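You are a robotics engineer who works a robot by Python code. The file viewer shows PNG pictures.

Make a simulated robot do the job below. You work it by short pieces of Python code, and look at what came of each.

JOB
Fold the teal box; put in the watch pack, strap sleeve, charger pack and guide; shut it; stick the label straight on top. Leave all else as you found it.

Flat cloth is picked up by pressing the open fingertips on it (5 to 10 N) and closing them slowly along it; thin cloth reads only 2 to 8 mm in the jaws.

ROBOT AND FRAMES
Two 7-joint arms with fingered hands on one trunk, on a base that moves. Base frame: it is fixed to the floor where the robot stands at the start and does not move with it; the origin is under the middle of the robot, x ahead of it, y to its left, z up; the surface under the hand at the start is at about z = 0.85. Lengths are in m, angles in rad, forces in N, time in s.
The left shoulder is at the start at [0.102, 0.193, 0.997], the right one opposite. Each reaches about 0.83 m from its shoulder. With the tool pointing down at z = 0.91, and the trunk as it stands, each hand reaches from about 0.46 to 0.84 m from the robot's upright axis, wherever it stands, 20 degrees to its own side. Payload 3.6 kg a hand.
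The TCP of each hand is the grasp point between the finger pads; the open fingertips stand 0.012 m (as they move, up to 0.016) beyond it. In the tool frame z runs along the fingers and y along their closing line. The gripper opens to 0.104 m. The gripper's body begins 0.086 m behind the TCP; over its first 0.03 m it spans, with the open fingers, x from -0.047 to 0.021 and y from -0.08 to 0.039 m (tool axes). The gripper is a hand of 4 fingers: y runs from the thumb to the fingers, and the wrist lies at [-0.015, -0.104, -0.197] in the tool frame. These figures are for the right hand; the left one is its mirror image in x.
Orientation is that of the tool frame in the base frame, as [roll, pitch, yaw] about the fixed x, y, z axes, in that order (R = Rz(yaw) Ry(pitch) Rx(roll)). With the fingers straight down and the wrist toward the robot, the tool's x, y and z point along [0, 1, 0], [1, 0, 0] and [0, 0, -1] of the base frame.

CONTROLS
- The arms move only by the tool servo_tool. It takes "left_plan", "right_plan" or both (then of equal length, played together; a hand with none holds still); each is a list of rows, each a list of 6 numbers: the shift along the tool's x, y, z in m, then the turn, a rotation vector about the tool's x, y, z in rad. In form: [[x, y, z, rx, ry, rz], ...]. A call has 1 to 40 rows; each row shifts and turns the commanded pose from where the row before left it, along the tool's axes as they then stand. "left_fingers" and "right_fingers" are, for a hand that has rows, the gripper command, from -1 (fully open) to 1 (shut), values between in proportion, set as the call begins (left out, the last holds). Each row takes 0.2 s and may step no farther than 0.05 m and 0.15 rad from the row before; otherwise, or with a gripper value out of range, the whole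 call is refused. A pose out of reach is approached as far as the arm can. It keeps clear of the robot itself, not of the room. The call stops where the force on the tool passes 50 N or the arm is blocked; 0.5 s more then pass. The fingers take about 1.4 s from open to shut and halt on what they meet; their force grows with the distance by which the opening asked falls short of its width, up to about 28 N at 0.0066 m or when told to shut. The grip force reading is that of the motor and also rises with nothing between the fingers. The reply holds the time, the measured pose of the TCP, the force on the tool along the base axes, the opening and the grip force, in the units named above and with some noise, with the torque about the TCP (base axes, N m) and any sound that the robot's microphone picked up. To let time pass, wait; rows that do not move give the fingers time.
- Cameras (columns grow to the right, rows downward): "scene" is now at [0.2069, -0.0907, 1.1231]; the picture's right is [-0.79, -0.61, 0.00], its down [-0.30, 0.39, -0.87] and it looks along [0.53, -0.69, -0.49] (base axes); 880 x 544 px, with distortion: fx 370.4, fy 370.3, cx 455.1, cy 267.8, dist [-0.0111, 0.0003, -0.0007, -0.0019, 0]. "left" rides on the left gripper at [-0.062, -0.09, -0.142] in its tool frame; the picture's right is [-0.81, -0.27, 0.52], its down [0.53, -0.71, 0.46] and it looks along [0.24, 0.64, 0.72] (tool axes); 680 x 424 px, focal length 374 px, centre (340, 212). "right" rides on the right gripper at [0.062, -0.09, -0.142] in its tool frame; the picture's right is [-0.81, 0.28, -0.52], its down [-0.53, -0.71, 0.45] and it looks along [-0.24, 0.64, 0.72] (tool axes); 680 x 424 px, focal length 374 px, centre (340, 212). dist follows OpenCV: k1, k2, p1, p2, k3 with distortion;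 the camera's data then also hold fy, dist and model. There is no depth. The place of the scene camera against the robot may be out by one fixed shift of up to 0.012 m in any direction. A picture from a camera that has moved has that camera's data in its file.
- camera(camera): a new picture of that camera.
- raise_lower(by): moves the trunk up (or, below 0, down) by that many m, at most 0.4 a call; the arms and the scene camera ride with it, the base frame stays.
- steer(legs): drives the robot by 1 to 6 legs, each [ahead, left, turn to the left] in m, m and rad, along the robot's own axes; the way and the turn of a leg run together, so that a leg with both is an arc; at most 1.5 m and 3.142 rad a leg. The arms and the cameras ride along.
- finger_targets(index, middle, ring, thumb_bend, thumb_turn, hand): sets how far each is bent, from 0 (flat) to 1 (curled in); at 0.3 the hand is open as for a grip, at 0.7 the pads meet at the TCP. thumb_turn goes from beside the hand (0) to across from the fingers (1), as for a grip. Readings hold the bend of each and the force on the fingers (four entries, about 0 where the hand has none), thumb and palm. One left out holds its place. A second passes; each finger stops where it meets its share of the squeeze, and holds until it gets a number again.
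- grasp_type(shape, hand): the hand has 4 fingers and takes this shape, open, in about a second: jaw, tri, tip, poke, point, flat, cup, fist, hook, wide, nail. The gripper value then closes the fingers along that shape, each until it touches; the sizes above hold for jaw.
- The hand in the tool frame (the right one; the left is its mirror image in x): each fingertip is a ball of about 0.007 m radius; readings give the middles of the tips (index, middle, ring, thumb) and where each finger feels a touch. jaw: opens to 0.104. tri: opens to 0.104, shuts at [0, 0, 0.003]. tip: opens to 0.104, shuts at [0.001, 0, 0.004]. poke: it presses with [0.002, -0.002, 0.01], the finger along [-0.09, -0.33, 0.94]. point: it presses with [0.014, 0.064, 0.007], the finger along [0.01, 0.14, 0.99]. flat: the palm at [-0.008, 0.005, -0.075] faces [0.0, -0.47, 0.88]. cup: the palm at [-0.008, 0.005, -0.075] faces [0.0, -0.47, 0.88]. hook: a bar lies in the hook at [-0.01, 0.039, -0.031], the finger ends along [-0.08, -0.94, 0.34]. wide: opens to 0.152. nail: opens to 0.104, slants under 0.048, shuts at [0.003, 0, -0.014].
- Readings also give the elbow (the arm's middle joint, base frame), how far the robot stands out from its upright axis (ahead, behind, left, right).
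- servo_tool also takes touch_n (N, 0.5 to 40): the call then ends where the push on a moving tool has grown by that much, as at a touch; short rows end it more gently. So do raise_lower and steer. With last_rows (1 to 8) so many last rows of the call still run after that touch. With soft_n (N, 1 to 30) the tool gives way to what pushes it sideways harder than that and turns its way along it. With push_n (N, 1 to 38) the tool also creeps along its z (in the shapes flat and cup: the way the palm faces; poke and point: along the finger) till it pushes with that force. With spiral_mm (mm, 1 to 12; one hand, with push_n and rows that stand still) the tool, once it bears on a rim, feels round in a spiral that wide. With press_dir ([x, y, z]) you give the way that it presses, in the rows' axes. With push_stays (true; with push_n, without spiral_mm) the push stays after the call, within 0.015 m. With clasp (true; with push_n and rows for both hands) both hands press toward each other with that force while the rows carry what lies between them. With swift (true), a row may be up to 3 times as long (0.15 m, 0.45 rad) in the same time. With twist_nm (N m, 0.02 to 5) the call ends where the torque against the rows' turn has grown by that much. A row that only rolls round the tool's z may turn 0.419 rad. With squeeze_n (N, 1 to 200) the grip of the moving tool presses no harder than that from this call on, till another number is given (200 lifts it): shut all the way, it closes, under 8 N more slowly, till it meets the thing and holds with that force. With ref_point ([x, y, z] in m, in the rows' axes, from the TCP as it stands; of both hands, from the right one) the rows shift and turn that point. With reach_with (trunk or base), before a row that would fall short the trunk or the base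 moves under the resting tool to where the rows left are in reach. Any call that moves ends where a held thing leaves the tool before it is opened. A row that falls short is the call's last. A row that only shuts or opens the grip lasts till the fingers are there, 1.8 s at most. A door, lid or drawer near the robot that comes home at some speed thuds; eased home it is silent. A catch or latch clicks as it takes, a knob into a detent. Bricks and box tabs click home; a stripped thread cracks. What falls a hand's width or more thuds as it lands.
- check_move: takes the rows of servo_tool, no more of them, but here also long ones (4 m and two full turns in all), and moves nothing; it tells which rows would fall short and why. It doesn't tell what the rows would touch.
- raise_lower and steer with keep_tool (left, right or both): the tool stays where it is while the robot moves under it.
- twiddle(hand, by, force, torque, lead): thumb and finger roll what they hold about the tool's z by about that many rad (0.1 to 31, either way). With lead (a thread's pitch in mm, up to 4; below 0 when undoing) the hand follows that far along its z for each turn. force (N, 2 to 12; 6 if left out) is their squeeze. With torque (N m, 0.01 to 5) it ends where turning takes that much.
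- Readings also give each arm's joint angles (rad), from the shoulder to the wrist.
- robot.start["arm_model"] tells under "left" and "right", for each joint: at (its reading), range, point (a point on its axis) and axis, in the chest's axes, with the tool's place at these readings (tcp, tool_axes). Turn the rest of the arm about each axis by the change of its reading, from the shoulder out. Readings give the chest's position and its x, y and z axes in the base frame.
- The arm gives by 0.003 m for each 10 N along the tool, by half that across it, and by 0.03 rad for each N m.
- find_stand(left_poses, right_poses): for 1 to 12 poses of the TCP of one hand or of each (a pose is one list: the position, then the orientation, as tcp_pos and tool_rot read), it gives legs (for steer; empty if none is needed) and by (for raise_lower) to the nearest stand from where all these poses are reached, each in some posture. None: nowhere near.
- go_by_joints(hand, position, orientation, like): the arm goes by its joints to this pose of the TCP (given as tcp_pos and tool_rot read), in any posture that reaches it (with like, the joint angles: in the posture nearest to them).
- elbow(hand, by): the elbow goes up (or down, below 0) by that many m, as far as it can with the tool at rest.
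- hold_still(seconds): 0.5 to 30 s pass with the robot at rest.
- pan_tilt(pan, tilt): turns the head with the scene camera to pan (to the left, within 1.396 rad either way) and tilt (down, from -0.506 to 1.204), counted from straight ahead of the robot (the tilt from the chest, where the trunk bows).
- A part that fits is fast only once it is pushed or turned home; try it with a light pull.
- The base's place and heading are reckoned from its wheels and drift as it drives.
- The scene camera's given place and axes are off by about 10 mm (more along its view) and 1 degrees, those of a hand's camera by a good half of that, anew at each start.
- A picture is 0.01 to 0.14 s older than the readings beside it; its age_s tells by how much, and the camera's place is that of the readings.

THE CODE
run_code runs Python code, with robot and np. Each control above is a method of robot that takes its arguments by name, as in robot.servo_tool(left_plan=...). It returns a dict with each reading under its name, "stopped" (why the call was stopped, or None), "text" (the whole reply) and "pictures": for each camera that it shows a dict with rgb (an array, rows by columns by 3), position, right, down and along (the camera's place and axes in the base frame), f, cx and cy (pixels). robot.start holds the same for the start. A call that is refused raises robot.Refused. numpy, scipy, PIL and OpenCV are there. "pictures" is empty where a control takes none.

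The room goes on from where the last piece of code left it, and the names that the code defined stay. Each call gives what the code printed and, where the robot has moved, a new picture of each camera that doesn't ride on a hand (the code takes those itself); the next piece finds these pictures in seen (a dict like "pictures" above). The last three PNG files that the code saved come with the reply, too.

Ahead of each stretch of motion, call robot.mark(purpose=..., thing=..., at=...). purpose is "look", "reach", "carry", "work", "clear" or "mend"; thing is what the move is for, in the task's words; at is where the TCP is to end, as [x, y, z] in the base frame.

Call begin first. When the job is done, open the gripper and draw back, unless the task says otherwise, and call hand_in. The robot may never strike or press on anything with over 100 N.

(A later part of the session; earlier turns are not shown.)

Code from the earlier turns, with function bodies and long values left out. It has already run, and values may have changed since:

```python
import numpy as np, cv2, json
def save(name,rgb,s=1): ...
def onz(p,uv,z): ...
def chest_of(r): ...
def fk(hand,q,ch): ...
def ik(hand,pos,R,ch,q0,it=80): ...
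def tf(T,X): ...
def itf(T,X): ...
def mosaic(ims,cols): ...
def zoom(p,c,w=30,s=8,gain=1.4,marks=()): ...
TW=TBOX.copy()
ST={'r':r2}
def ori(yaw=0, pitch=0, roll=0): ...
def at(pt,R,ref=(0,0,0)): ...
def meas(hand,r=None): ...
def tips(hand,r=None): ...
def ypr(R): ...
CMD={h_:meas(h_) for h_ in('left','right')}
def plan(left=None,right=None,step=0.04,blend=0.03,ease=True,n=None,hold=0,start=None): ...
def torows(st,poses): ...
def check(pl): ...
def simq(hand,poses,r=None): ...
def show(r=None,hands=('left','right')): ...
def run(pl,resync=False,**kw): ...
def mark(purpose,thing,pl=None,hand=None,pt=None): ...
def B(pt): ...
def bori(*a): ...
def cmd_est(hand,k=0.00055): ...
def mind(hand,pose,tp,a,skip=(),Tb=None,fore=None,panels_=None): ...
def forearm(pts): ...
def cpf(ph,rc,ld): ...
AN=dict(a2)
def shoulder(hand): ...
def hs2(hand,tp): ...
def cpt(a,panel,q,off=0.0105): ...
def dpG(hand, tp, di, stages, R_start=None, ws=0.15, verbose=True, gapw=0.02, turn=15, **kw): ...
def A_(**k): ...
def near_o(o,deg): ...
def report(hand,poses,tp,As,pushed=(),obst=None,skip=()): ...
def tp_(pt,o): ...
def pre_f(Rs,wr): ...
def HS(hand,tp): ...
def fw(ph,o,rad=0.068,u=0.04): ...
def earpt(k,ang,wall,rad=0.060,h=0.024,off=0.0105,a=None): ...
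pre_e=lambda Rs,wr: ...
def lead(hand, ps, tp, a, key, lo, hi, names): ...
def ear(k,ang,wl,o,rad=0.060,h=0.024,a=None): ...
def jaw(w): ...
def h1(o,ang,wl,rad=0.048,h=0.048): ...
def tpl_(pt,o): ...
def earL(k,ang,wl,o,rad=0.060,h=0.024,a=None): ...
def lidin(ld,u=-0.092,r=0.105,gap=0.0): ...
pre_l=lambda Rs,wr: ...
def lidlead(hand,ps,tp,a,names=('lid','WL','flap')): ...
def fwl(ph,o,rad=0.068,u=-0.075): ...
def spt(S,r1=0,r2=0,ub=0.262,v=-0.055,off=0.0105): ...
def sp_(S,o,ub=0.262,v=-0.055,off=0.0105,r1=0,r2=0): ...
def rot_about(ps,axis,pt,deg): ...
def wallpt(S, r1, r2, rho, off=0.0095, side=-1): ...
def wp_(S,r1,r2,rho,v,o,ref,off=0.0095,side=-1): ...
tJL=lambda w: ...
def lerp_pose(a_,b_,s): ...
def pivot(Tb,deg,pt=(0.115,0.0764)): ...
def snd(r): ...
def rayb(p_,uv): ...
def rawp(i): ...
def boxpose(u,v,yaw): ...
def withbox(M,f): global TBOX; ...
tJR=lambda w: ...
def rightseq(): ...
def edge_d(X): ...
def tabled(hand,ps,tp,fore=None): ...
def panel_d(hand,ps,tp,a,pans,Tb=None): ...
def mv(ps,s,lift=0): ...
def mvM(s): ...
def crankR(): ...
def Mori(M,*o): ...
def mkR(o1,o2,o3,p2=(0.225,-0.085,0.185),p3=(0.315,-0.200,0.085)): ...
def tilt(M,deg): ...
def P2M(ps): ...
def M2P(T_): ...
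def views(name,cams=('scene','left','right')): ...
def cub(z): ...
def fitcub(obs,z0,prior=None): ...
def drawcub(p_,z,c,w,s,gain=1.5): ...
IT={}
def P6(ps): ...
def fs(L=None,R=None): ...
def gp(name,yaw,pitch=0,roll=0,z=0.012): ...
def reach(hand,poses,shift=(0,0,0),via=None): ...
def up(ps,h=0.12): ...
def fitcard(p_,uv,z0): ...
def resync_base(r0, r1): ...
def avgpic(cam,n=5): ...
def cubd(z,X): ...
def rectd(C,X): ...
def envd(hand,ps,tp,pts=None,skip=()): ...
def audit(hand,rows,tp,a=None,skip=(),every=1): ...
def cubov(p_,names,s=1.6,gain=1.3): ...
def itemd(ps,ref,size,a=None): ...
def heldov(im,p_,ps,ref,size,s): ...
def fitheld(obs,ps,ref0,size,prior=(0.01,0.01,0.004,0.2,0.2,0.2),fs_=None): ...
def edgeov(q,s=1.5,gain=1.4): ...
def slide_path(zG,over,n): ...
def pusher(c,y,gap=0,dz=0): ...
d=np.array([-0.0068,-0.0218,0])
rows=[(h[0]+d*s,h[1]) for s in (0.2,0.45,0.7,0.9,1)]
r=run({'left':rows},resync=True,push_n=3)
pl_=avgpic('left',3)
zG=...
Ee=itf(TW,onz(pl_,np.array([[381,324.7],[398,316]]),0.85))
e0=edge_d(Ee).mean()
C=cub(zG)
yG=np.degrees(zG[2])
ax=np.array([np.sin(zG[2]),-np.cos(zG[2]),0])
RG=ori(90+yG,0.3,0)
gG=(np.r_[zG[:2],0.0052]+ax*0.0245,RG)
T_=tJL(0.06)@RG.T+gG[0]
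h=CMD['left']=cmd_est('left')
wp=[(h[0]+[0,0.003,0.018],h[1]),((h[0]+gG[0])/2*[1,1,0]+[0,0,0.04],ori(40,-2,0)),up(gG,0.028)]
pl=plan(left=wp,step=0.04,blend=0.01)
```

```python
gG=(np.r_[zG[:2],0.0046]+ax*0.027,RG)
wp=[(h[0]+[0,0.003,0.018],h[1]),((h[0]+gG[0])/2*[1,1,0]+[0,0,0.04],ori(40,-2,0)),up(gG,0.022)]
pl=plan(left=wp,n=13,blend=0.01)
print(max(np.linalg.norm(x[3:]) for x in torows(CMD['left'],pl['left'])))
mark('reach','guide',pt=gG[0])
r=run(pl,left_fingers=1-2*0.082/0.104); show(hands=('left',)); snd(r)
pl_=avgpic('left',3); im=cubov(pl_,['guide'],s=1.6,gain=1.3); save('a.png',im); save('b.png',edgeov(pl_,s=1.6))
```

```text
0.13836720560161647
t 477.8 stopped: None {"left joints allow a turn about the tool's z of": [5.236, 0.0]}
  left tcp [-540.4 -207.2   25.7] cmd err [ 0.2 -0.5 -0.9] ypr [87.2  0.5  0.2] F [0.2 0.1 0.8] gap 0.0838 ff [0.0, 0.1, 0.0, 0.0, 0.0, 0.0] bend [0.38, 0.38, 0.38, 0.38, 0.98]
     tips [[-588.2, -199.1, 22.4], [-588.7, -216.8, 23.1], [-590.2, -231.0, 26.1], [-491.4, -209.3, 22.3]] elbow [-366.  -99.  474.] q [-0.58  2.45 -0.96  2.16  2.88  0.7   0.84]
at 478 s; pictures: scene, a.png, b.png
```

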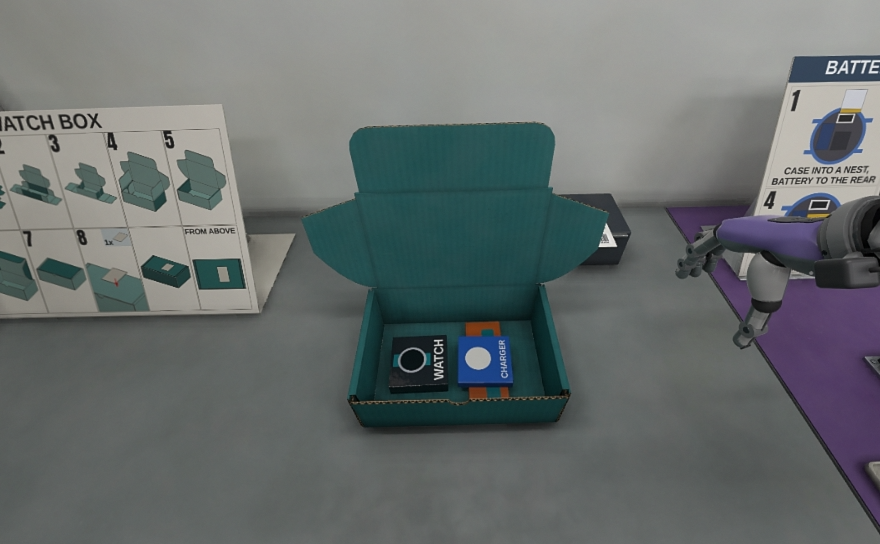

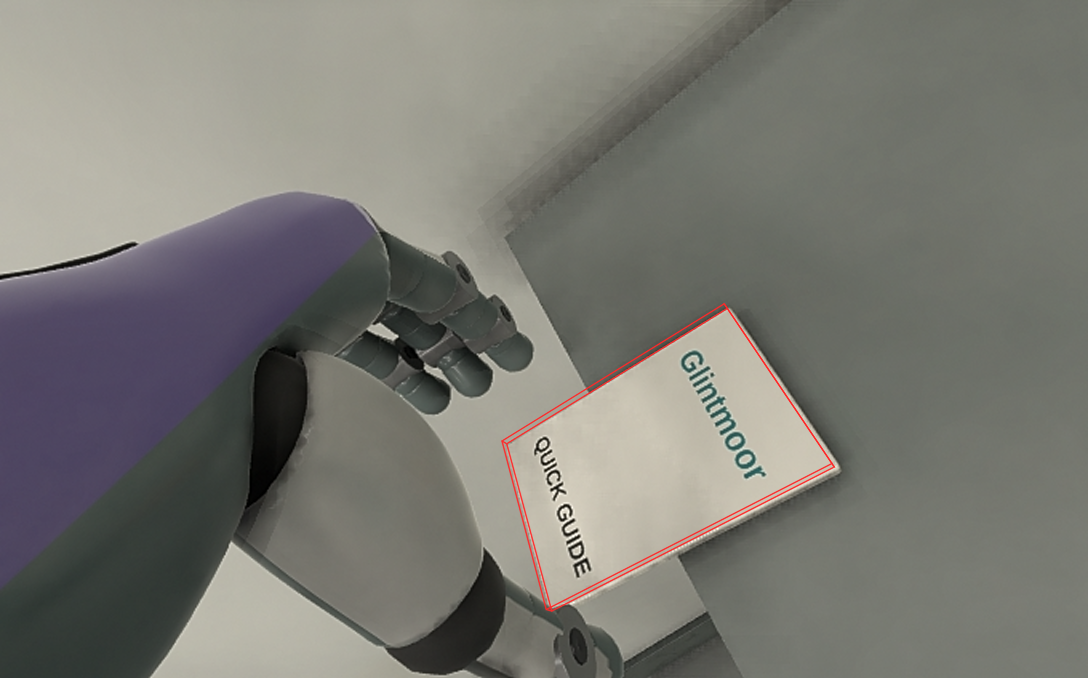

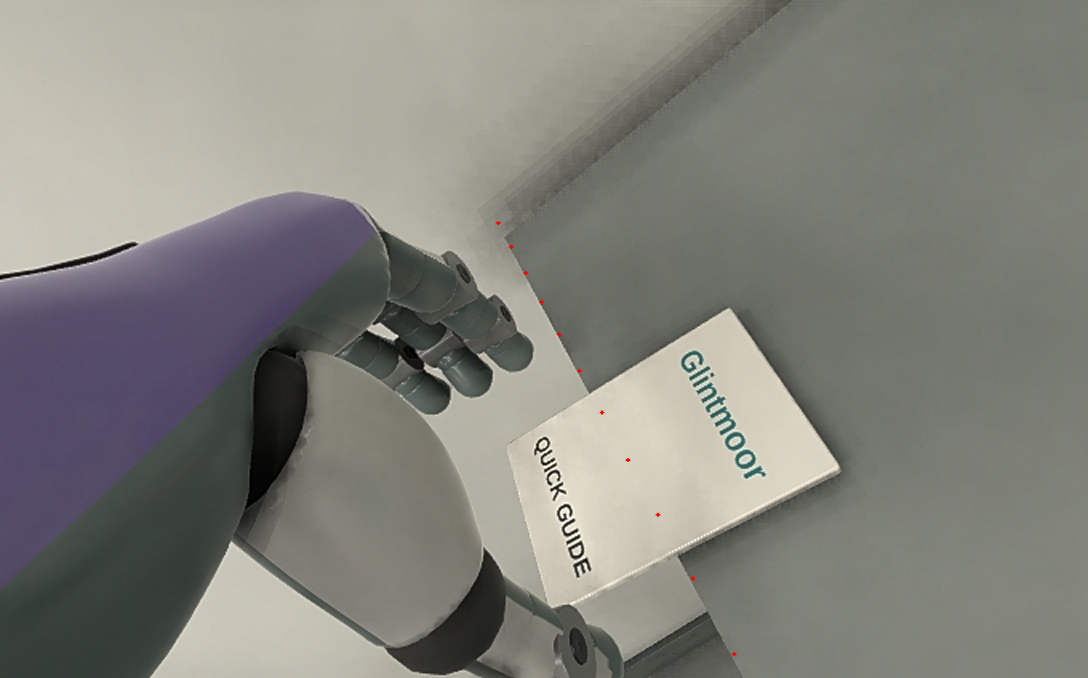

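```python
f_=lambda x,y:((x+.5)/1.6-.5,(y+.5)/1.6-.5)
zG=fitcub([(pl_,(-1,1,1),f_(729.5,307.5)),(pl_,(1,1,1),f_(838,464.5)),(pl_,(-1,-1,1),f_(507,446))],IT['guide'],prior=[(3,0.060,0.0002),(4,0.090,0.0005),(5,0.003,0.0001)])
IT['guide']=zG; yG=np.degrees(zG[2]); ax=np.array([np.sin(zG[2]),-np.cos(zG[2]),0]); RG=ori(90+yG,0.3,0)
Ee=itf(TW,onz(pl_,np.array([f_(589,391),f_(679,557)]),0.85)); e0=edge_d(Ee).mean(); print(edge_d(Ee)*1000)
gG=(np.r_[zG[:2],0.0044]+ax*0.0255,RG)
h=CMD['left']=meas('left'); tp=(tips('left')-h[0])@h[1]
T_=tp@RG.T+gG[0]; print((T_*1000).round(1),((edge_d(T_)-e0)*1000).round(1),((T_-np.r_[zG[:2],0])@ax*1000).round(1))
refG=np.array([-0.0255,0,0.003]); RGp=bori(0,0.3,0); pG=at(B([-0.008,0,0.029]),RGp,refG)
wpG=[up(gG,0.04),(np.array([-0.42,-0.03,0.09]),ori(55,0,0)),(np.array([-0.20,0.06,0.13]),ori(22,0,0)),up(pG,0.085)]
plG=plan(left=wpG,start={'left':gG},step=0.04)
check({'left':[gG]+plG['left']+[pG]})
```

```text
centre [-537.  -178.7] yaw -2.5 size [59.9 89.7  3. ] rms 0.81
[0.3264 0.4714]
[[-585.9 -196.4    1. ]
 [-586.3 -214.1    1.5]
 [-587.8 -228.3    4.5]
 [-489.  -206.     1.2]] [ 9.  26.7 40.7 22.9] [19.8 37.5 51.7 25.2]
left 22 left hand would fall short: row 5, 6, 7, 8, 9, 10, 11, 12, 13, 14, 15, 16, 17, 18, 19, 20, 21, 22 (row 5: joint 2, 5 at its end (1 is at the shoulder); short by 0.032 m and 0.07 rad; another posture of the arm reaches the last pose; with reach_with the robot looks for a place from which the rows are in reach) | left fingertips at the last pose, as now bent (base frame): [[0.496, -0.533, 0.883], [0.513, -0.528, 0.883], [0.528, -0.525, 0.886], [0.474, -0.438, 0.883]]
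at 478 s; pictures: scene
```

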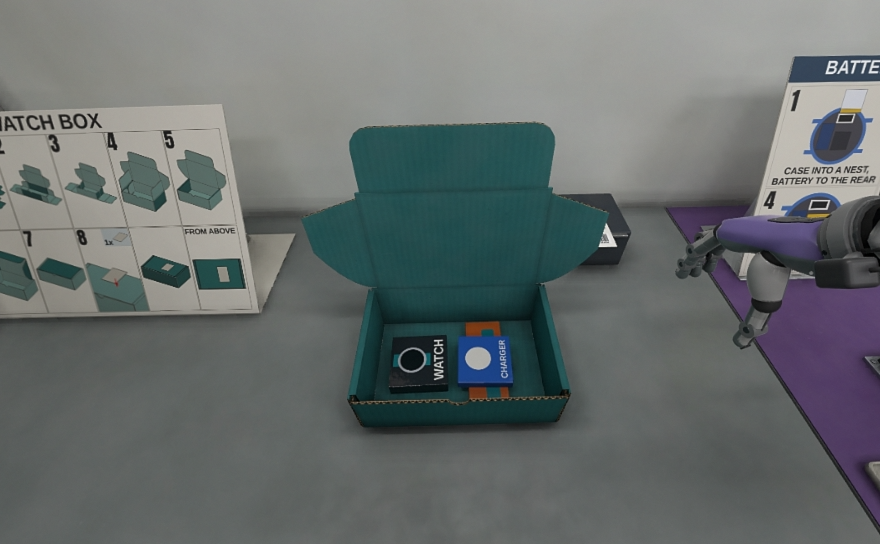

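```python
opts={}
opts['a']=[up(gG,0.03),(np.array([-0.535,-0.14,0.055]),ori(35,0,0)),(np.array([-0.47,-0.03,0.09]),ori(5,0,0)),(np.array([-0.20,0.06,0.13]),ori(2,0,0)),up(pG,0.085)]
opts['b']=[up(gG,0.03),(np.array([-0.53,-0.16,0.05]),ori(10,0,0)),(np.array([-0.42,-0.01,0.09]),ori(-10,0,0)),(np.array([-0.20,0.06,0.13]),ori(-5,0,0)),up(pG,0.085)]
opts['c']=[up(gG,0.03),(np.array([-0.54,-0.06,0.06]),ori(50,0,0)),(np.array([-0.44,0.04,0.10]),ori(20,0,0)),(np.array([-0.20,0.07,0.13]),ori(8,0,0)),up(pG,0.085)]
opts['d']=[up(gG,0.03),(np.array([-0.51,-0.10,0.06]),ori(35,0,0)),(np.array([-0.40,0.01,0.10]),ori(8,0,0)),(np.array([-0.20,0.07,0.13]),ori(3,0,0)),up(pG,0.085)]
for k,w in opts.items():
    plG=plan(left=w,start={'left':gG},step=0.042); print(k,end=' '); check({'left':[gG]+plG['left']+[pG]})
```

```text
a left 28 left hand would fall short: row 19, 20, 21, 22, 23, 24, 25, 26, 27, 28 (row 19: joint 2, 5 at its end (1 is at the shoulder); short by 0.012 m and 0.0 rad; another posture of the arm reaches the last pose; with reach_with the robot looks for a place from which the rows are in reach) | left fingertips at the last pose, as now bent (base frame): [[0.497, -0.533, 0.883], [0.514, -0.528, 0.883], [0.529, -0.525, 0.886], [0.475, -0.439, 0.883]]
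b left 31 left hand would fall short: row 23, 24, 25, 26, 27, 28, 29, 30, 31 (row 23: joint 2, 5 at its end (1 is at the shoulder); short by 0.02 m and 0.017 rad; another posture of the arm reaches the last pose; with reach_with the robot looks for a place from which the rows are in reach) | left fingertips at the last pose, as now bent (base frame): [[0.496, -0.533, 0.883], [0.513, -0.527, 0.883], [0.528, -0.524, 0.886], [0.474, -0.438, 0.883]]
c left 25 left hand would fall short: row 15, 16, 17, 18, 19, 20, 21, 22, 23, 24, 25 (row 15: joint 2, 5 at its end (1 is at the shoulder); short by 0.032 m and 0.017 rad; another posture of the arm reaches the last pose; with reach_with the robot looks for a place from which the rows are in reach) | left fingertips at the last pose, as now bent (base frame): [[0.496, -0.533, 0.882], [0.514, -0.528, 0.882], [0.528, -0.524, 0.885], [0.474, -0.438, 0.883]]
d left 26 left hand would fall short: row 17, 18, 19, 20, 21, 22, 23, 24, 25, 26 (row 17: joint 2, 5 at its end (1 is at the shoulder); short by 0.022 m and 0.017 rad; another posture of the arm reaches the last pose; with reach_with the robot looks for a place from which the rows are in reach) | left fingertips at the last pose, as now bent (base frame): [[0.496, -0.533, 0.883], [0.514, -0.528, 0.883], [0.528, -0.525, 0.886], [0.474, -0.438, 0.884]]
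at 478 s; pictures: scene
```

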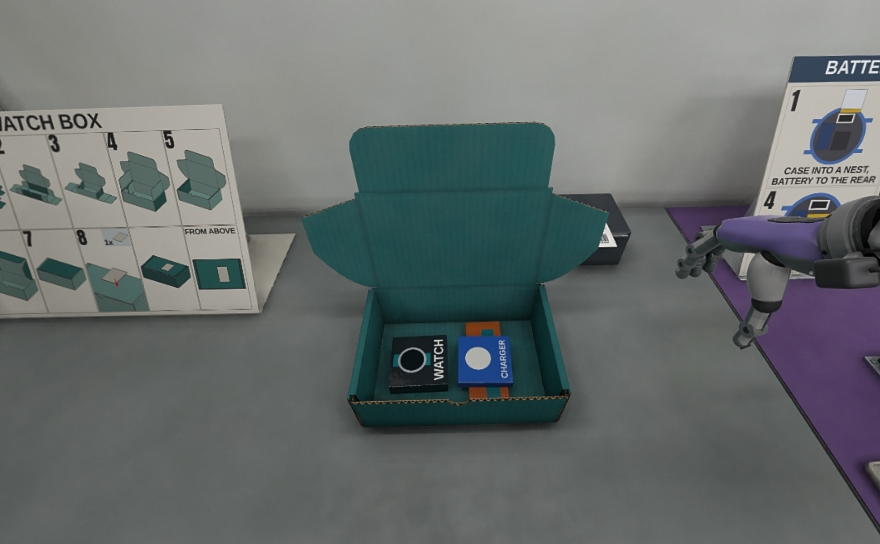

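```python
ch=chest_of(ST['r'])
def jpath(hand,q0,q1,n=13):
    out=[]
    for s in np.linspace(0,1,n):
        q=q0+(q1-q0)*s; p_,R,pts=fk(hand,q,ch); out.append(((itf(TW,p_),TW[:3,:3].T@R),itf(TW,pts)))
    return out
def iks(hand,ps,q): return ik(hand,tf(TW,ps[0]),TW[:3,:3]@ps[1],ch,np.array(q,float))
st_=up(gG,0.07); q0=simq('left',[gG,up(gG,0.03),st_])[-1][0]; print(q0.round(2))
for tg,lk in [((np.array([-0.33,0.02,0.13]),ori(5,0,0)),[1.2,1.3,-1.2,2.1,1.0,-1.0,0.8]),((np.array([-0.33,0.02,0.13]),ori(5,0,0)),[0.8,1.8,-0.9,2.1,1.3,-0.6,0.5]),((np.array([-0.20,0.04,0.14]),ori(3,0,0)),[1.0,1.3,-0.9,2.2,1.0,-1.1,0.9]),(up(pG,0.10),[1.51,0.57,-1.27,2.24,0.6,-1.78,1.41])]:
    q1,e,_=iks('left',tg,lk); print('target',(tg[0]*1000).round(),q1.round(2),round(e,4))
    for ps,pts in jpath('left',q0,q1,9): print('   ',(ps[0]*1000).round(),ypr(ps[1]).round(),envd('left',ps,tJL(0.06),pts,skip=('guide',)),mind('left',ps,tJL(0.06),AN,fore=forearm(pts)))
```

```text
[-0.44  2.56 -1.1   2.23  2.75  0.63  0.92]
target [-330.   20.  130.] [ 1.24  1.85 -1.11  2.35  1.02 -0.77  0.88] 0.0001
Traceback (most recent call last):
  File "code240", line 12, in <module>
    for ps,pts in jpath('left',q0,q1,9): print('   ',(ps[0]*1000).round(),ypr(ps[1]).round(),envd('left',ps,tJL(0.06),pts,skip=('guide',)),mind('left',ps,tJL(0.06),AN,fore=forearm(pts)))
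                  ~~~~~^^^^^^^^^^^^^^^^
  File "code240", line 6, in jpath
    q=q0+(q1-q0)*s; p_,R,pts=fk(hand,q,ch); out.append(((itf(TW,p_),TW[:3,:3].T@R),itf(TW,pts)))
                    ^^^^^^^^
ValueError: too many values to unpack (expected 3)
at 478 s; pictures: none, as the robot has not moved
```

```python
def jpath(hand,q0,q1,n=13):
    out=[]
    for s in np.linspace(0,1,n):
        q=q0+(q1-q0)*s; p_,R,pts=fk(hand,q,ch)[:3]; out.append(((itf(TW,p_),TW[:3,:3].T@R),itf(TW,pts)))
    return out
for tg,lk in [((np.array([-0.33,0.02,0.13]),ori(5,0,0)),[1.2,1.3,-1.2,2.1,1.0,-1.0,0.8]),((np.array([-0.33,0.02,0.13]),ori(5,0,0)),[0.8,1.8,-0.9,2.1,1.3,-0.6,0.5]),((np.array([-0.20,0.04,0.14]),ori(3,0,0)),[1.0,1.3,-0.9,2.2,1.0,-1.1,0.9]),(up(pG,0.10),[1.51,0.57,-1.27,2.24,0.6,-1.78,1.41])]:
    q1,e,_=iks('left',tg,lk); print('target',(tg[0]*1000).round(),q1.round(2),round(e,4))
    for ps,pts in jpath('left',q0,q1,9): print('   ',(ps[0]*1000).round(),ypr(ps[1]).round(),envd('left',ps,tJL(0.06),pts,skip=('guide',)),mind('left',ps,tJL(0.06),AN,fore=forearm(pts)))
```

```text
target [-330.   20.  130.] [ 1.24  1.85 -1.11  2.35  1.02 -0.77  0.88] 0.0001
    [-538. -204.   74.] [88.  0. -0.] (75.0, 'ring:wallL') (np.float64(92.1), 'index_tip:table')
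    [-480. -190.   53.] [ 84. -14.  -3.] (126.0, 'ring:wallL') (np.float64(33.6), 'index_tip:table')
    [-422. -171.   45.] [ 77. -25.  -7.] (174.0, 'ring:wallL') (np.float64(16.7), 'middle_tip:table')
    [-372. -151.   46.] [ 67. -32. -12.] (196.0, 'fore:wallL') (np.float64(12.6), 'ring_tip:table')
    [-334. -132.   51.] [ 55. -34. -17.] (197.0, 'fore:wallL') (np.float64(15.6), 'ring_tip:table')
    [-313. -110.   59.] [ 40. -30. -19.] (197.0, 'fore:wallL') (np.float64(24.4), 'ring_tip:table')
    [-307.  -78.   70.] [ 25. -22. -18.] (186.0, 'fore:wallL') (np.float64(40.5), 'ring_tip:table')
    [-314.  -34.   90.] [ 12. -11. -11.] (177.0, 'fore:wallL') (np.float64(69.7), 'middle_tip:table')
    [-330.   20.  130.] [5. 0. 0.] (169.0, 'index_tip:card') (np.float64(118.5), 'index_tip:table')
target [-330.   20.  130.] [ 0.93  1.91 -0.87  2.35  0.98 -0.66  0.98] 0.0001
    [-538. -204.   74.] [88.  0. -0.] (75.0, 'ring:wallL') (np.float64(92.1), 'index_tip:table')
    [-476. -185.   49.] [ 83. -14.  -3.] (130.0, 'ring:wallL') (np.float64(28.1), 'middle_tip:table')
    [-416. -164.   39.] [ 75. -25.  -7.] (180.0, 'ring:wallL') (np.float64(11.3), 'middle_tip:table')
    [-366. -144.   41.] [ 65. -32. -12.] (202.0, 'fore:wallL') (np.float64(8.4), 'ring_tip:table')
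    [-330. -125.   48.] [ 52. -34. -16.] (203.0, 'fore:wallL') (np.float64(13.3), 'ring_tip:table')
    [-310. -104.   58.] [ 38. -30. -18.] (204.0, 'fore:wallL') (np.float64(24.0), 'ring_tip:table')
    [-306.  -74.   70.] [ 24. -22. -16.] (193.0, 'fore:wallL') (np.float64(41.7), 'ring_tip:table')
    [-314.  -32.   92.] [ 12. -12. -10.] (184.0, 'fore:wallL') (np.float64(71.0), 'middle_tip:table')
    [-330.   20.  130.] [ 5.  0. -0.] (169.0, 'index_tip:card') (np.float64(118.5), 'middle_tip:table')
target [-200.   40.  140.] [ 1.13  1.36 -0.79  2.5   0.88 -1.36  1.11] 0.0073
    [-538. -204.   74.] [88.  0. -0.] (75.0, 'ring:wallL') (np.float64(92.1), 'index_tip:table')
    [-441. -205.   29.] [ 87. -21.  -1.] (161.0, 'middle:wallL') (np.float64(83.6), 'palm:table')
    [-344. -192.   14.] [ 80. -40.  -4.] (203.0, 'fore:wallL') (np.float64(-19.9), 'index_tip:table')
    [-266. -179.   20.] [ 69. -52. -10.] (198.0, 'fore:wallL') (np.float64(-21.0), 'middle_tip:table')
    [-214. -166.   31.] [ 53. -56. -16.] (180.0, 'fore:wallL') (np.float64(-14.4), 'ring_tip:table')
    [-190. -143.   39.] [ 35. -49. -21.] (169.0, 'fore:wallL') (np.float64(-5.0), 'ring_tip:table')
    [-186.  -98.   49.] [ 17. -36. -19.] (165.0, 'fore:wallL') (np.float64(12.1), 'ring_tip:table')
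    [-192.  -30.   78.] [  5. -19. -10.] (168.0, 'fore:wallL') (np.float64(52.6), 'middle_tip:table')
    [-202.   45.  139.] [ 3. -1. -0.] (160.0, 'ring_tip:card') (np.float64(99.5), 'index:WL')
target [  9. 105. 132.] [ 1.54  0.51 -1.26  2.22  0.63 -1.83  1.42] 0.0
    [-538. -204.   74.] [88.  0. -0.] (75.0, 'ring:wallL') (np.float64(92.1), 'index_tip:table')
    [-435. -232.   11.] [ 93. -25.  -0.] (164.0, 'middle:wallL') (np.float64(169.1), 'camera:table')
    [-315. -230.  -22.] [ 89. -49.  -1.] (185.0, 'fore:wallL') (np.float64(130.6), 'camera:table')
    [-210. -215.  -29.] [ 77. -66.  -5.] (167.0, 'fore:wallL') (np.float64(-31.6), 'palm:table')
    [-134. -195.  -28.] [ 59. -73. -13.] (167.0, 'fore:wallL') (np.float64(-75.1), 'middle:table')
    [ -87. -153.  -29.] [ 37. -65. -19.] (187.0, 'fore:wallL') (np.float64(-78.6), 'ring:table')
    [-56. -78. -19.] [ 16. -47. -18.] (227.0, 'fore:wallL') (np.float64(-61.5), 'ring_tip:table')
    [-27.  20.  30.] [  3. -24.  -9.] (229.0, 'ring:card') (np.float64(-9.0), 'ring:R1L')
    [  9. 105. 132.] [3. 0. 0.] (244.0, 'index_tip:disp') (np.float64(21.4), 'ring:lid')
at 478 s; pictures: none, as the robot has not moved
```

```python
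def tryp(w,last,sh=np.zeros(3),step=0.045):
    plG=plan(left=w,start={'left':gG},step=step); rows=[gG]+plG['left']+[last]
    t=robot.check_move(left_plan=torows(CMD['left'],rows[:40] if len(rows)<=40 else [rows[i] for i in np.linspace(0,len(rows)-1,40).round().astype(int)]))['text'].split('\n')[0]
    return len(rows),t[:170]
for hd in (-30,-60,-85):
    w=[up(gG,0.03),(np.array([-0.50,-0.15,0.06]),ori(10,0,0)),(np.array([-0.37,-0.06,0.09]),ori(hd,0,0)),(np.array([-0.20,0.05,0.13]),ori(hd*0.7,0,0)),up(pG,0.085)]
    print(hd,tryp(w,pG))
shv=np.array([-0.0094,0.18,0]); pG2=(pG[0]+shv,pG[1])
for hd,hd2 in ((45,20),(20,5),(0,-10),(60,40)):
    w=[up(gG,0.05),(np.array([-0.46,0.0,0.09]),ori(hd,0,0)),(np.array([-0.22,0.20,0.13]),ori(hd2,0,0)),up(pG2,0.085)]
    print('back',hd,tryp(w,pG2))
for pt in (20,40):
    w=[up(gG,0.04),(np.array([-0.52,-0.08,0.10]),ori(35,pt,0)),(np.array([-0.40,0.06,0.13]),ori(8,pt,0)),(np.array([-0.20,0.07,0.13]),ori(3,pt/3,0)),up(pG,0.085)]
    print('pitch',pt,tryp(w,pG))
```

```text
-30 (29, 'every row is in reach')
-60 (34, 'left hand would fall short: row 33, 34 (row 33: joint 1, 2 at its end (1 is at the shoulder); short by 0.009 m and 0.035 rad; another posture of the arm reaches the last ')
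-85 (40, 'left hand would fall short: row 39, 40 (row 39: joint 1, 2 at its end (1 is at the shoulder); short by 0.008 m and 0.035 rad; another posture of the arm reaches the last ')
back 45 (23, 'left hand would fall short: row 6, 7, 8, 9, 10, 11, 12, 13, 14, 15, 16, 17, 18, 19, 20, 21, 22, 23 (row 6: joint 2, 5 at its end (1 is at the shoulder); short by 0.032 m ')
back 20 (26, 'left hand would fall short: row 16, 17, 18, 19, 20, 21, 22, 23, 24, 25, 26 (row 16: joint 2, 5 at its end (1 is at the shoulder); short by 0.047 m and 0.035 rad; another ')
back 0 (29, 'left hand would fall short: row 21, 22, 23, 24, 25, 26, 27, 28, 29 (row 21: joint 2, 5 at its end (1 is at the shoulder); short by 0.035 m and 0.017 rad; another posture ')
back 60 (23, 'left hand would fall short: row 5, 6, 7, 8, 9, 10, 11, 12, 13, 14, 15, 16, 17, 18, 19, 20, 21, 22, 23 (row 5: joint 2, 5 at its end (1 is at the shoulder); short by 0.045')
pitch 20 (26, 'left hand would fall short: row 18, 19, 20, 21, 22, 23, 24, 25, 26 (row 18: joint 2, 5 at its end (1 is at the shoulder); short by 0.021 m and 0.017 rad; another posture ')
pitch 40 (27, 'left hand would fall short: row 19, 20, 21, 22, 23, 24, 25, 26, 27 (row 19: joint 4 at its end (1 is at the shoulder); short by 0.027 m and 0.052 rad; another posture of ')
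at 478 s; pictures: scene
```

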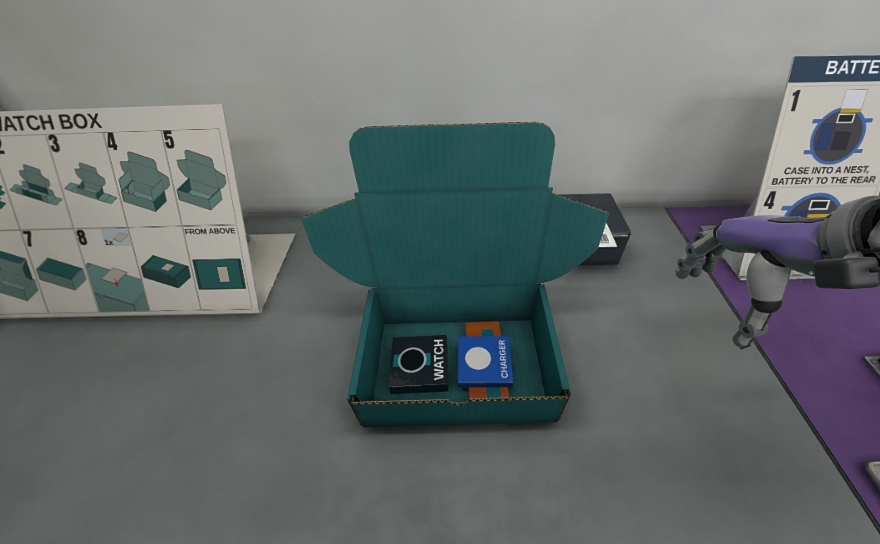

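```python
pl=plan(left=[gG],n=4); pl['left']+=[gG]
mark('reach','guide',pt=gG[0])
r=run(pl,left_fingers=1-2*0.076/0.104); show(hands=('left',)); snd(r)
T_=tips('left'); print(((edge_d(T_)-e0)*1000).round(1),((T_-np.r_[zG[:2],0])@ax*1000).round(1))
pl_=avgpic('left',2); save('a.png',cubov(pl_,['guide'],s=1.6,gain=1.3))
```

```text
t 479.2 stopped: None {"left joints allow a turn about the tool's z of": [5.236, 0.0]}
  left tcp [-538.2 -202.5    5.4] cmd err [-0.1  1.7  1. ] ypr [87.2 -0.1 -0.3] F [ 0.7 -0.2 -0.3] gap 0.0781 ff [0.0, 0.1, 0.1, 0.1, 0.1, 0.1] bend [0.41, 0.41, 0.4, 0.39, 0.99]
     tips [[-583.1, -193.9, 1.0], [-583.8, -211.5, 1.6], [-586.3, -226.8, 4.5], [-492.3, -204.2, 3.0]] elbow [-363.  -83.  449.] q [-0.69  2.46 -0.91  2.13  2.85  0.73  0.94]
[ 6.5 24.1 39.3 21. ] [17.1 34.7 50.1 23.6]
at 479 s; pictures: scene, a.png
```

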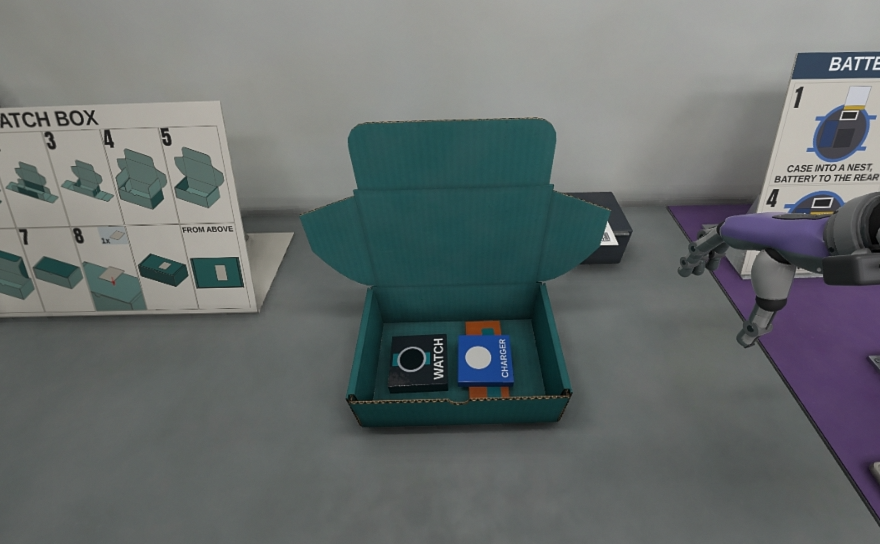

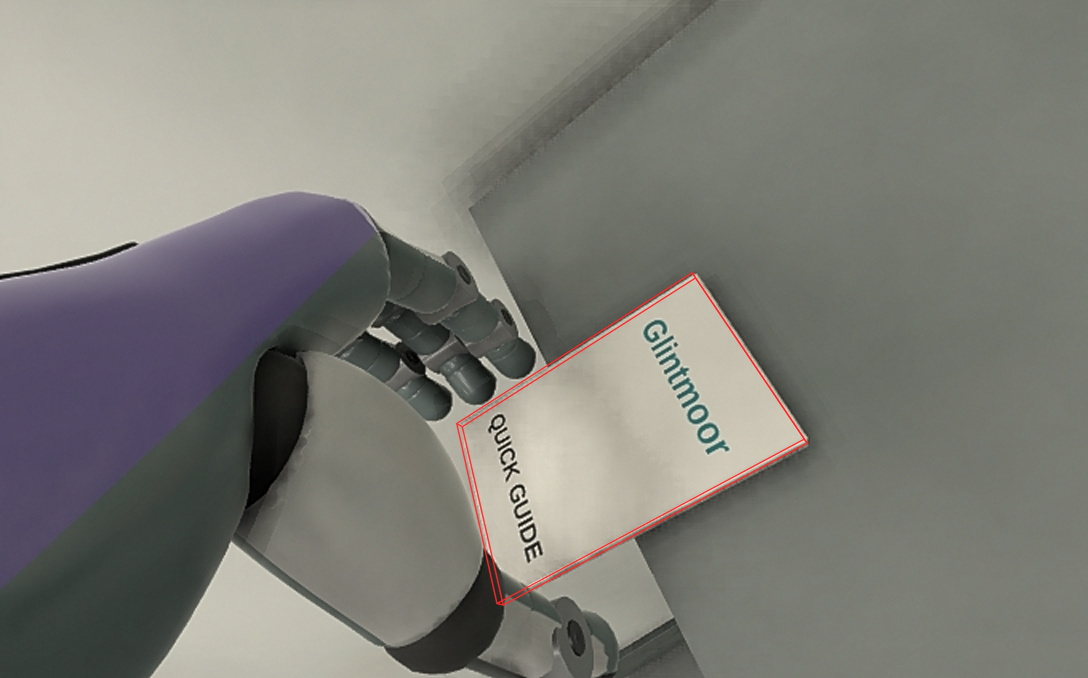

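```python
h=CMD['left']=meas('left')
g2=(h[0]+[0.0005,-0.002,-0.0008],ori(87.4,0.8,0))
r=run({'left':[g2]*7},left_fingers=1,squeeze_n=9); show(hands=('left',)); snd(r)
pl_=avgpic('left',2); save('a.png',cubov(pl_,['guide'],s=1.6,gain=1.3))
```

```text
t 481.1 stopped: None {'left_mean force': [-0.1, -0.19, -0.03], 'left_touch': [[-0.0066, 0.028, 0.004], [0.011, 0.0267, 0.0037], None, [-0.0009, -0.0335, 0.003]], 'right_mean force': [-0.1, 0.04, -0.14], "left joints allow a turn about the tool's z of": [5.061, 0.0]}
  left tcp [-536.7 -205.7    4.9] cmd err [ 1.  -1.3  0.3] ypr [87.7  0.9  0.4] F [-0.1  0.   0.2] gap 0.0538 ff [4.5, 3.7, 0.0, 0.1, 8.4, 0.0] bend [0.5, 0.51, 0.55, 0.48, 0.99]
     tips [[-568.8, -199.2, 1.3], [-569.1, -215.1, 1.5], [-564.4, -231.5, 3.5], [-499.3, -206.7, 1.8]] elbow [-354.  -68.  436.] q [-0.78  2.51 -0.89  2.14  2.86  0.76  1.02]
at 481 s; pictures: scene, a.png
```

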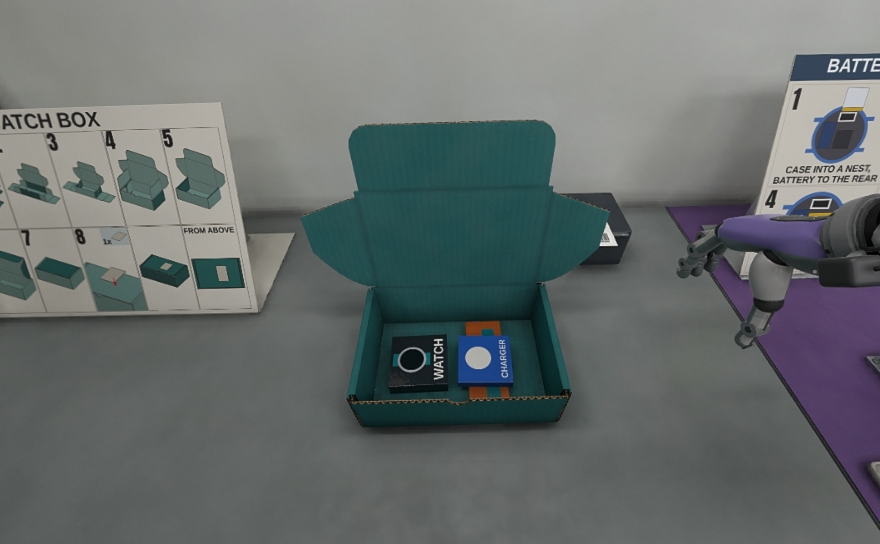

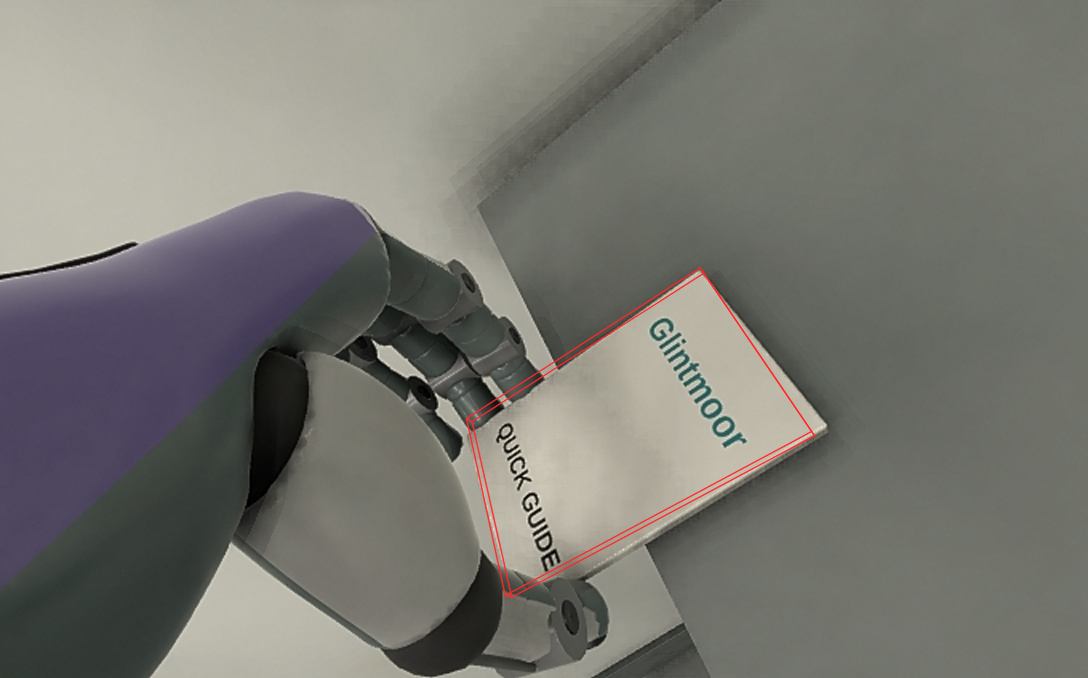

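```python
gG=CMD['left']=meas('left')
def tryp(w,last,step=0.045):
    plG=plan(left=w,step=step); rows=plG['left']+[last]
    t=robot.check_move(left_plan=torows(CMD['left'],rows[:40] if len(rows)<=40 else [rows[i] for i in np.linspace(0,len(rows)-1,40).round().astype(int)]))['text'].split('\n')[0]
    return len(rows),t[:150]
for h1_,hd in ((10,-20),(10,-30),(10,-40),(0,-30),(20,-30),(-10,-35),(-20,-40),(30,-40)):
    w=[up(gG,0.025),(np.array([-0.51,-0.15,0.05]),ori(h1_,0,0)),(np.array([-0.38,-0.05,0.08]),ori(hd,0,0)),(np.array([-0.20,0.05,0.13]),ori(hd*0.7,0,0)),up(pG,0.085)]
    print(h1_,hd,tryp(w,pG))
```

```text
10 -20 (27, 'left hand would fall short: row 20, 21, 22, 23, 24, 25, 26, 27 (row 20: joint 2, 5 at its end (1 is at the shoulder); short by 0.012 m and 0.017 rad; ')
10 -30 (29, 'every row is in reach')
10 -40 (30, 'left hand would fall short: row 29, 30 (row 29: joint 1, 2 at its end (1 is at the shoulder); short by 0.011 m and 0.017 rad; another posture of the a')
0 -30 (29, 'left hand would fall short: row 23, 24, 25, 26, 27, 28, 29 (row 23: joint 2, 5 at its end (1 is at the shoulder); short by 0.037 m and 0.07 rad; anoth')
20 -30 (28, 'every row is in reach')
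-10 -35 (30, 'left hand would fall short: row 29, 30 (row 29: joint 1, 2 at its end (1 is at the shoulder); short by 0.012 m and 0.017 rad; another posture of the a')
-20 -40 (31, 'left hand would fall short: row 30, 31 (row 30: joint 1, 2 at its end (1 is at the shoulder); short by 0.01 m and 0.017 rad; another posture of the ar')
30 -40 (30, 'left hand would fall short: row 29, 30 (row 29: joint 1, 2 at its end (1 is at the shoulder); short by 0.011 m and 0.017 rad; another posture of the a')
at 481 s; pictures: scene
```

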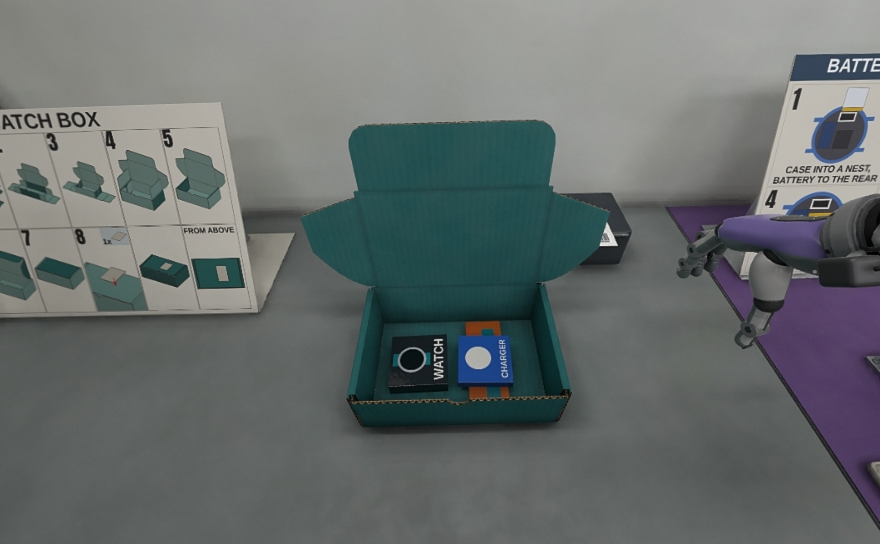

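```python
w=[up(gG,0.02),(np.array([-0.515,-0.15,0.045]),ori(45,0,0)),(np.array([-0.40,-0.05,0.07]),ori(-20,0,0))]
pl=plan(left=w,step=0.04,blend=0.012); check(pl)
mark('carry','guide',pt=pG[0])
r=run(pl); show(hands=('left',)); snd(r)
pl_=avgpic('left',2); save('a.png',heldov(np.ascontiguousarray(cubov(pl_,[],s=1.6,gain=1.3)),pl_,meas('left'),np.array([-0.027,-0.003,0.0035]),(0.09,0.06,0.003),1.6))
```

```text
left 19 every row is in reach | left fingertips at the last pose, as now bent (base frame): [[0.839, -0.267, 0.917], [0.856, -0.268, 0.917], [0.872, -0.264, 0.92], [0.851, -0.197, 0.918]]
t 485.4 stopped: None {'left_touch': [[-0.0058, 0.0274, 0.0045], [0.011, 0.026, 0.0039], None, [0.0008, -0.0337, 0.0032]], "left joints allow a turn about the tool's z of": [6.283, -1.047]}
  left tcp [-398.5  -52.3   70.3] cmd err [ 1.5 -2.3  0.3] ypr [-20.    0.1   0.1] F [ 0.2  0.  -0.9] gap 0.0537 ff [4.8, 3.9, 0.0, 0.1, 8.6, 0.0] bend [0.51, 0.51, 0.56, 0.48, 1.0]
     tips [[-381.8, -24.1, 66.9], [-397.5, -18.7, 66.4], [-414.5, -19.3, 68.9], [-411.7, -87.2, 66.9]] elbow [-379. -202.  543.] q [ 0.01  2.35 -0.9   2.08  1.31  0.57  0.36]
at 485 s; pictures: scene, a.png
```

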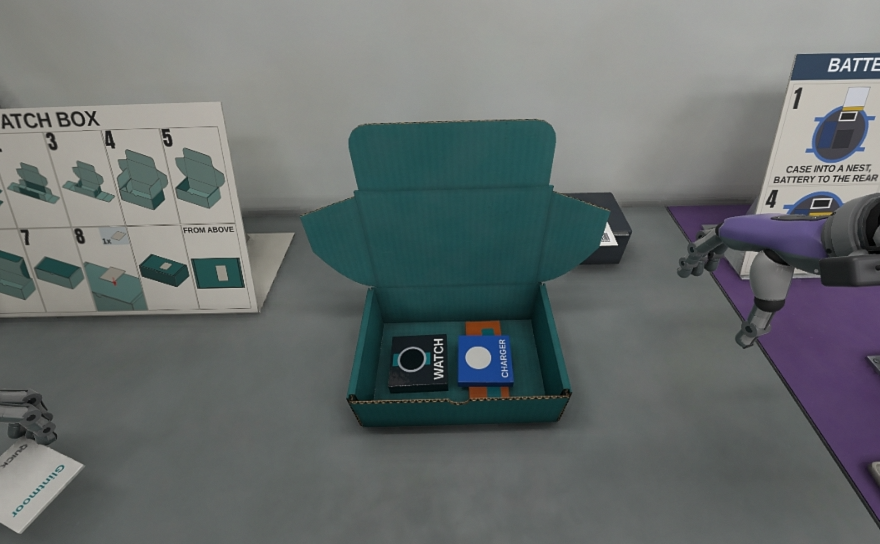

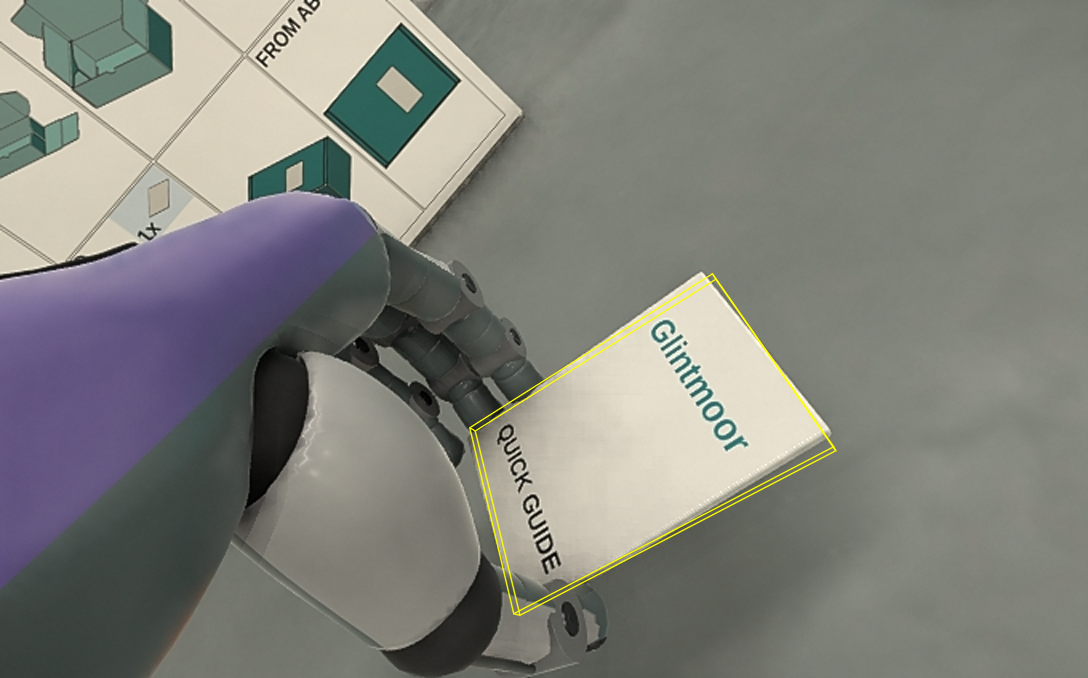

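```python
ch=chest_of(ST['r']); q0=np.array(ST['r']['left_joint angles']); CMD['left']=meas('left')
refG=np.array([-0.026,-0.002,0.003]); szG=(0.09,0.06,0.003)
pG=at(B([-0.008,0,0.029]),bori(-1.5,0.3,0),refG)
for tg,lk in [((np.array([-0.20,0.05,0.15]),ori(-12,0,0)),[1.3,1.0,-1.0,2.3,1.0,-1.3,0.9]),((np.array([-0.25,0.04,0.13]),ori(-15,0,0)),[1.2,1.2,-1.0,2.3,1.0,-1.1,0.7]),((np.array([-0.12,0.07,0.16]),ori(-8,0,0)),[1.4,0.8,-1.1,2.3,0.8,-1.6,1.1]),(up(pG,0.11),[1.51,0.57,-1.27,2.24,0.6,-1.78,1.41])]:
    q1,e,_=iks('left',tg,lk); print('target',(tg[0]*1000).round(),q1.round(2),round(e,4))
    for ps,pts in jpath('left',q0,q1,7): print('   ',(ps[0]*1000).round(),ypr(ps[1]).round(),envd('left',ps,tJL(0.06),pts,skip=('guide',)),mind('left',ps,tJL(0.06),AN,fore=forearm(pts)),itemd(ps,refG,szG))
w=[(np.array([-0.20,0.05,0.13]),ori(-14,0,0)),up(pG,0.085)]
print(tryp(w,pG))
```

```text
target [-200.   50.  150.] [ 1.26  1.46 -0.88  2.46  1.05 -1.13  0.81] 0.0
    [-401.  -51.   70.] [-20.  -0.   0.] (172.0, 'fore:wallL') (np.float64(58.6), 'index_tip:table') (260, 'SL')
    [-374.  -52.   56.] [-14.  -2.  -4.] (183.0, 'fore:wallL') (np.float64(42.5), 'middle_tip:table') (233, 'SL')
    [-337.  -40.   49.] [-11.  -3.  -7.] (176.0, 'ring:card') (np.float64(34.4), 'middle_tip:table') (194, 'SL')
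    [-297.  -20.   55.] [-10.  -4.  -9.] (161.0, 'ring:card') (np.float64(38.9), 'middle_tip:table') (150, 'SL')
    [-258.    4.   74.] [-11.  -4.  -8.] (150.0, 'ring:card') (np.float64(57.9), 'middle_tip:table') (108, 'SL')
    [-225.   28.  106.] [-12.  -3.  -5.] (149.0, 'ring_tip:card') (np.float64(91.4), 'middle_tip:table') (78, 'SL')
    [-200.   50.  150.] [-12.   0.   0.] (160.0, 'ring_tip:card') (np.float64(92.3), 'index:WL') (80, 'R1L')
target [-250.   40.  130.] [ 1.16  1.66 -0.92  2.38  1.13 -0.83  0.6 ] 0.0
    [-401.  -51.   70.] [-20.  -0.   0.] (172.0, 'fore:wallL') (np.float64(58.6), 'index_tip:table') (260, 'SL')
    [-385.  -48.   64.] [-16.  -1.  -2.] (181.0, 'fore:wallL') (np.float64(51.4), 'middle_tip:table') (242, 'SL')
    [-361.  -37.   61.] [-13.  -1.  -4.] (180.0, 'ring_tip:card') (np.float64(47.8), 'middle_tip:table') (216, 'SL')
    [-332.  -21.   65.] [-12.  -2.  -5.] (168.0, 'ring_tip:card') (np.float64(51.4), 'middle_tip:table') (185, 'SL')
    [-302.   -1.   77.] [-12.  -2.  -5.] (156.0, 'ring_tip:card') (np.float64(64.0), 'middle_tip:table') (152, 'SL')
    [-274.   20.   99.] [-14.  -1.  -3.] (150.0, 'ring_tip:card') (np.float64(86.4), 'middle_tip:table') (124, 'SL')
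    [-250.   40.  130.] [-15.   0.   0.] (150.0, 'ring_tip:card') (np.float64(118.5), 'index_tip:table') (108, 'SL')
target [-120.   70.  160.] [ 1.42  1.06 -0.97  2.46  0.9  -1.53  1.05] 0.0
    [-401.  -51.   70.] [-20.  -0.   0.] (172.0, 'fore:wallL') (np.float64(58.6), 'index_tip:table') (260, 'SL')
    [-365.  -62.   39.] [-12.  -4.  -7.] (182.0, 'fore:wallL') (np.float64(23.8), 'middle_tip:table') (226, 'SL')
    [-310.  -50.   20.] [ -7.  -7. -12.] (175.0, 'ring:card') (np.float64(2.2), 'middle_tip:table') (171, 'SL')
    [-251.  -23.   23.] [ -6. -10. -14.] (150.0, 'ring:card') (np.float64(2.6), 'ring_tip:table') (106, 'SL')
    [-196.   10.   48.] [ -8.  -9. -13.] (136.0, 'ring:card') (np.float64(28.3), 'middle_tip:table') (47, 'SL')
    [-152.   44.   95.] [-9. -6. -8.] (155.0, 'ring:card') (np.float64(55.3), 'index_tip:SL') (13, 'R1L')
    [-120.   70.  160.] [-8.  0. -0.] (189.0, 'ring_tip:card') (np.float64(48.0), 'ring:WL') (72, 'R1L')
target [  9. 108. 142.] [ 1.57  0.51 -1.23  2.22  0.67 -1.83  1.39] 0.0
    [-401.  -51.   70.] [-20.  -0.   0.] (172.0, 'fore:wallL') (np.float64(58.6), 'index_tip:table') (260, 'SL')
    [-367.  -76.   12.] [-7. -6. -9.] (173.0, 'fore:wallL') (np.float64(-4.6), 'middle_tip:table') (233, 'SL')
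    [-296.  -63.  -32.] [ -0. -13. -16.] (166.0, 'fore:wallL') (np.float64(-55.3), 'ring_tip:table') (163, 'SL')
    [-208.  -23.  -44.] [  2. -18. -19.] (150.0, 'middle:card') (np.float64(-71.2), 'ring_tip:table') (74, 'SL')
    [-124.   30.  -17.] [  0. -18. -16.] (138.0, 'ring:card') (np.float64(-43.1), 'ring_tip:table') (0, 'base')
    [-51.  79.  47.] [ -1. -12.  -8.] (194.0, 'ring:card') (np.float64(-9.0), 'middle:R2L') (0, 'FL')
    [  9. 108. 142.] [1. 0. 0.] (244.0, 'index_tip:disp') (np.float64(18.5), 'ring:lid') (49, 'lid')
(13, 'every row is in reach')
at 485 s; pictures: scene
```

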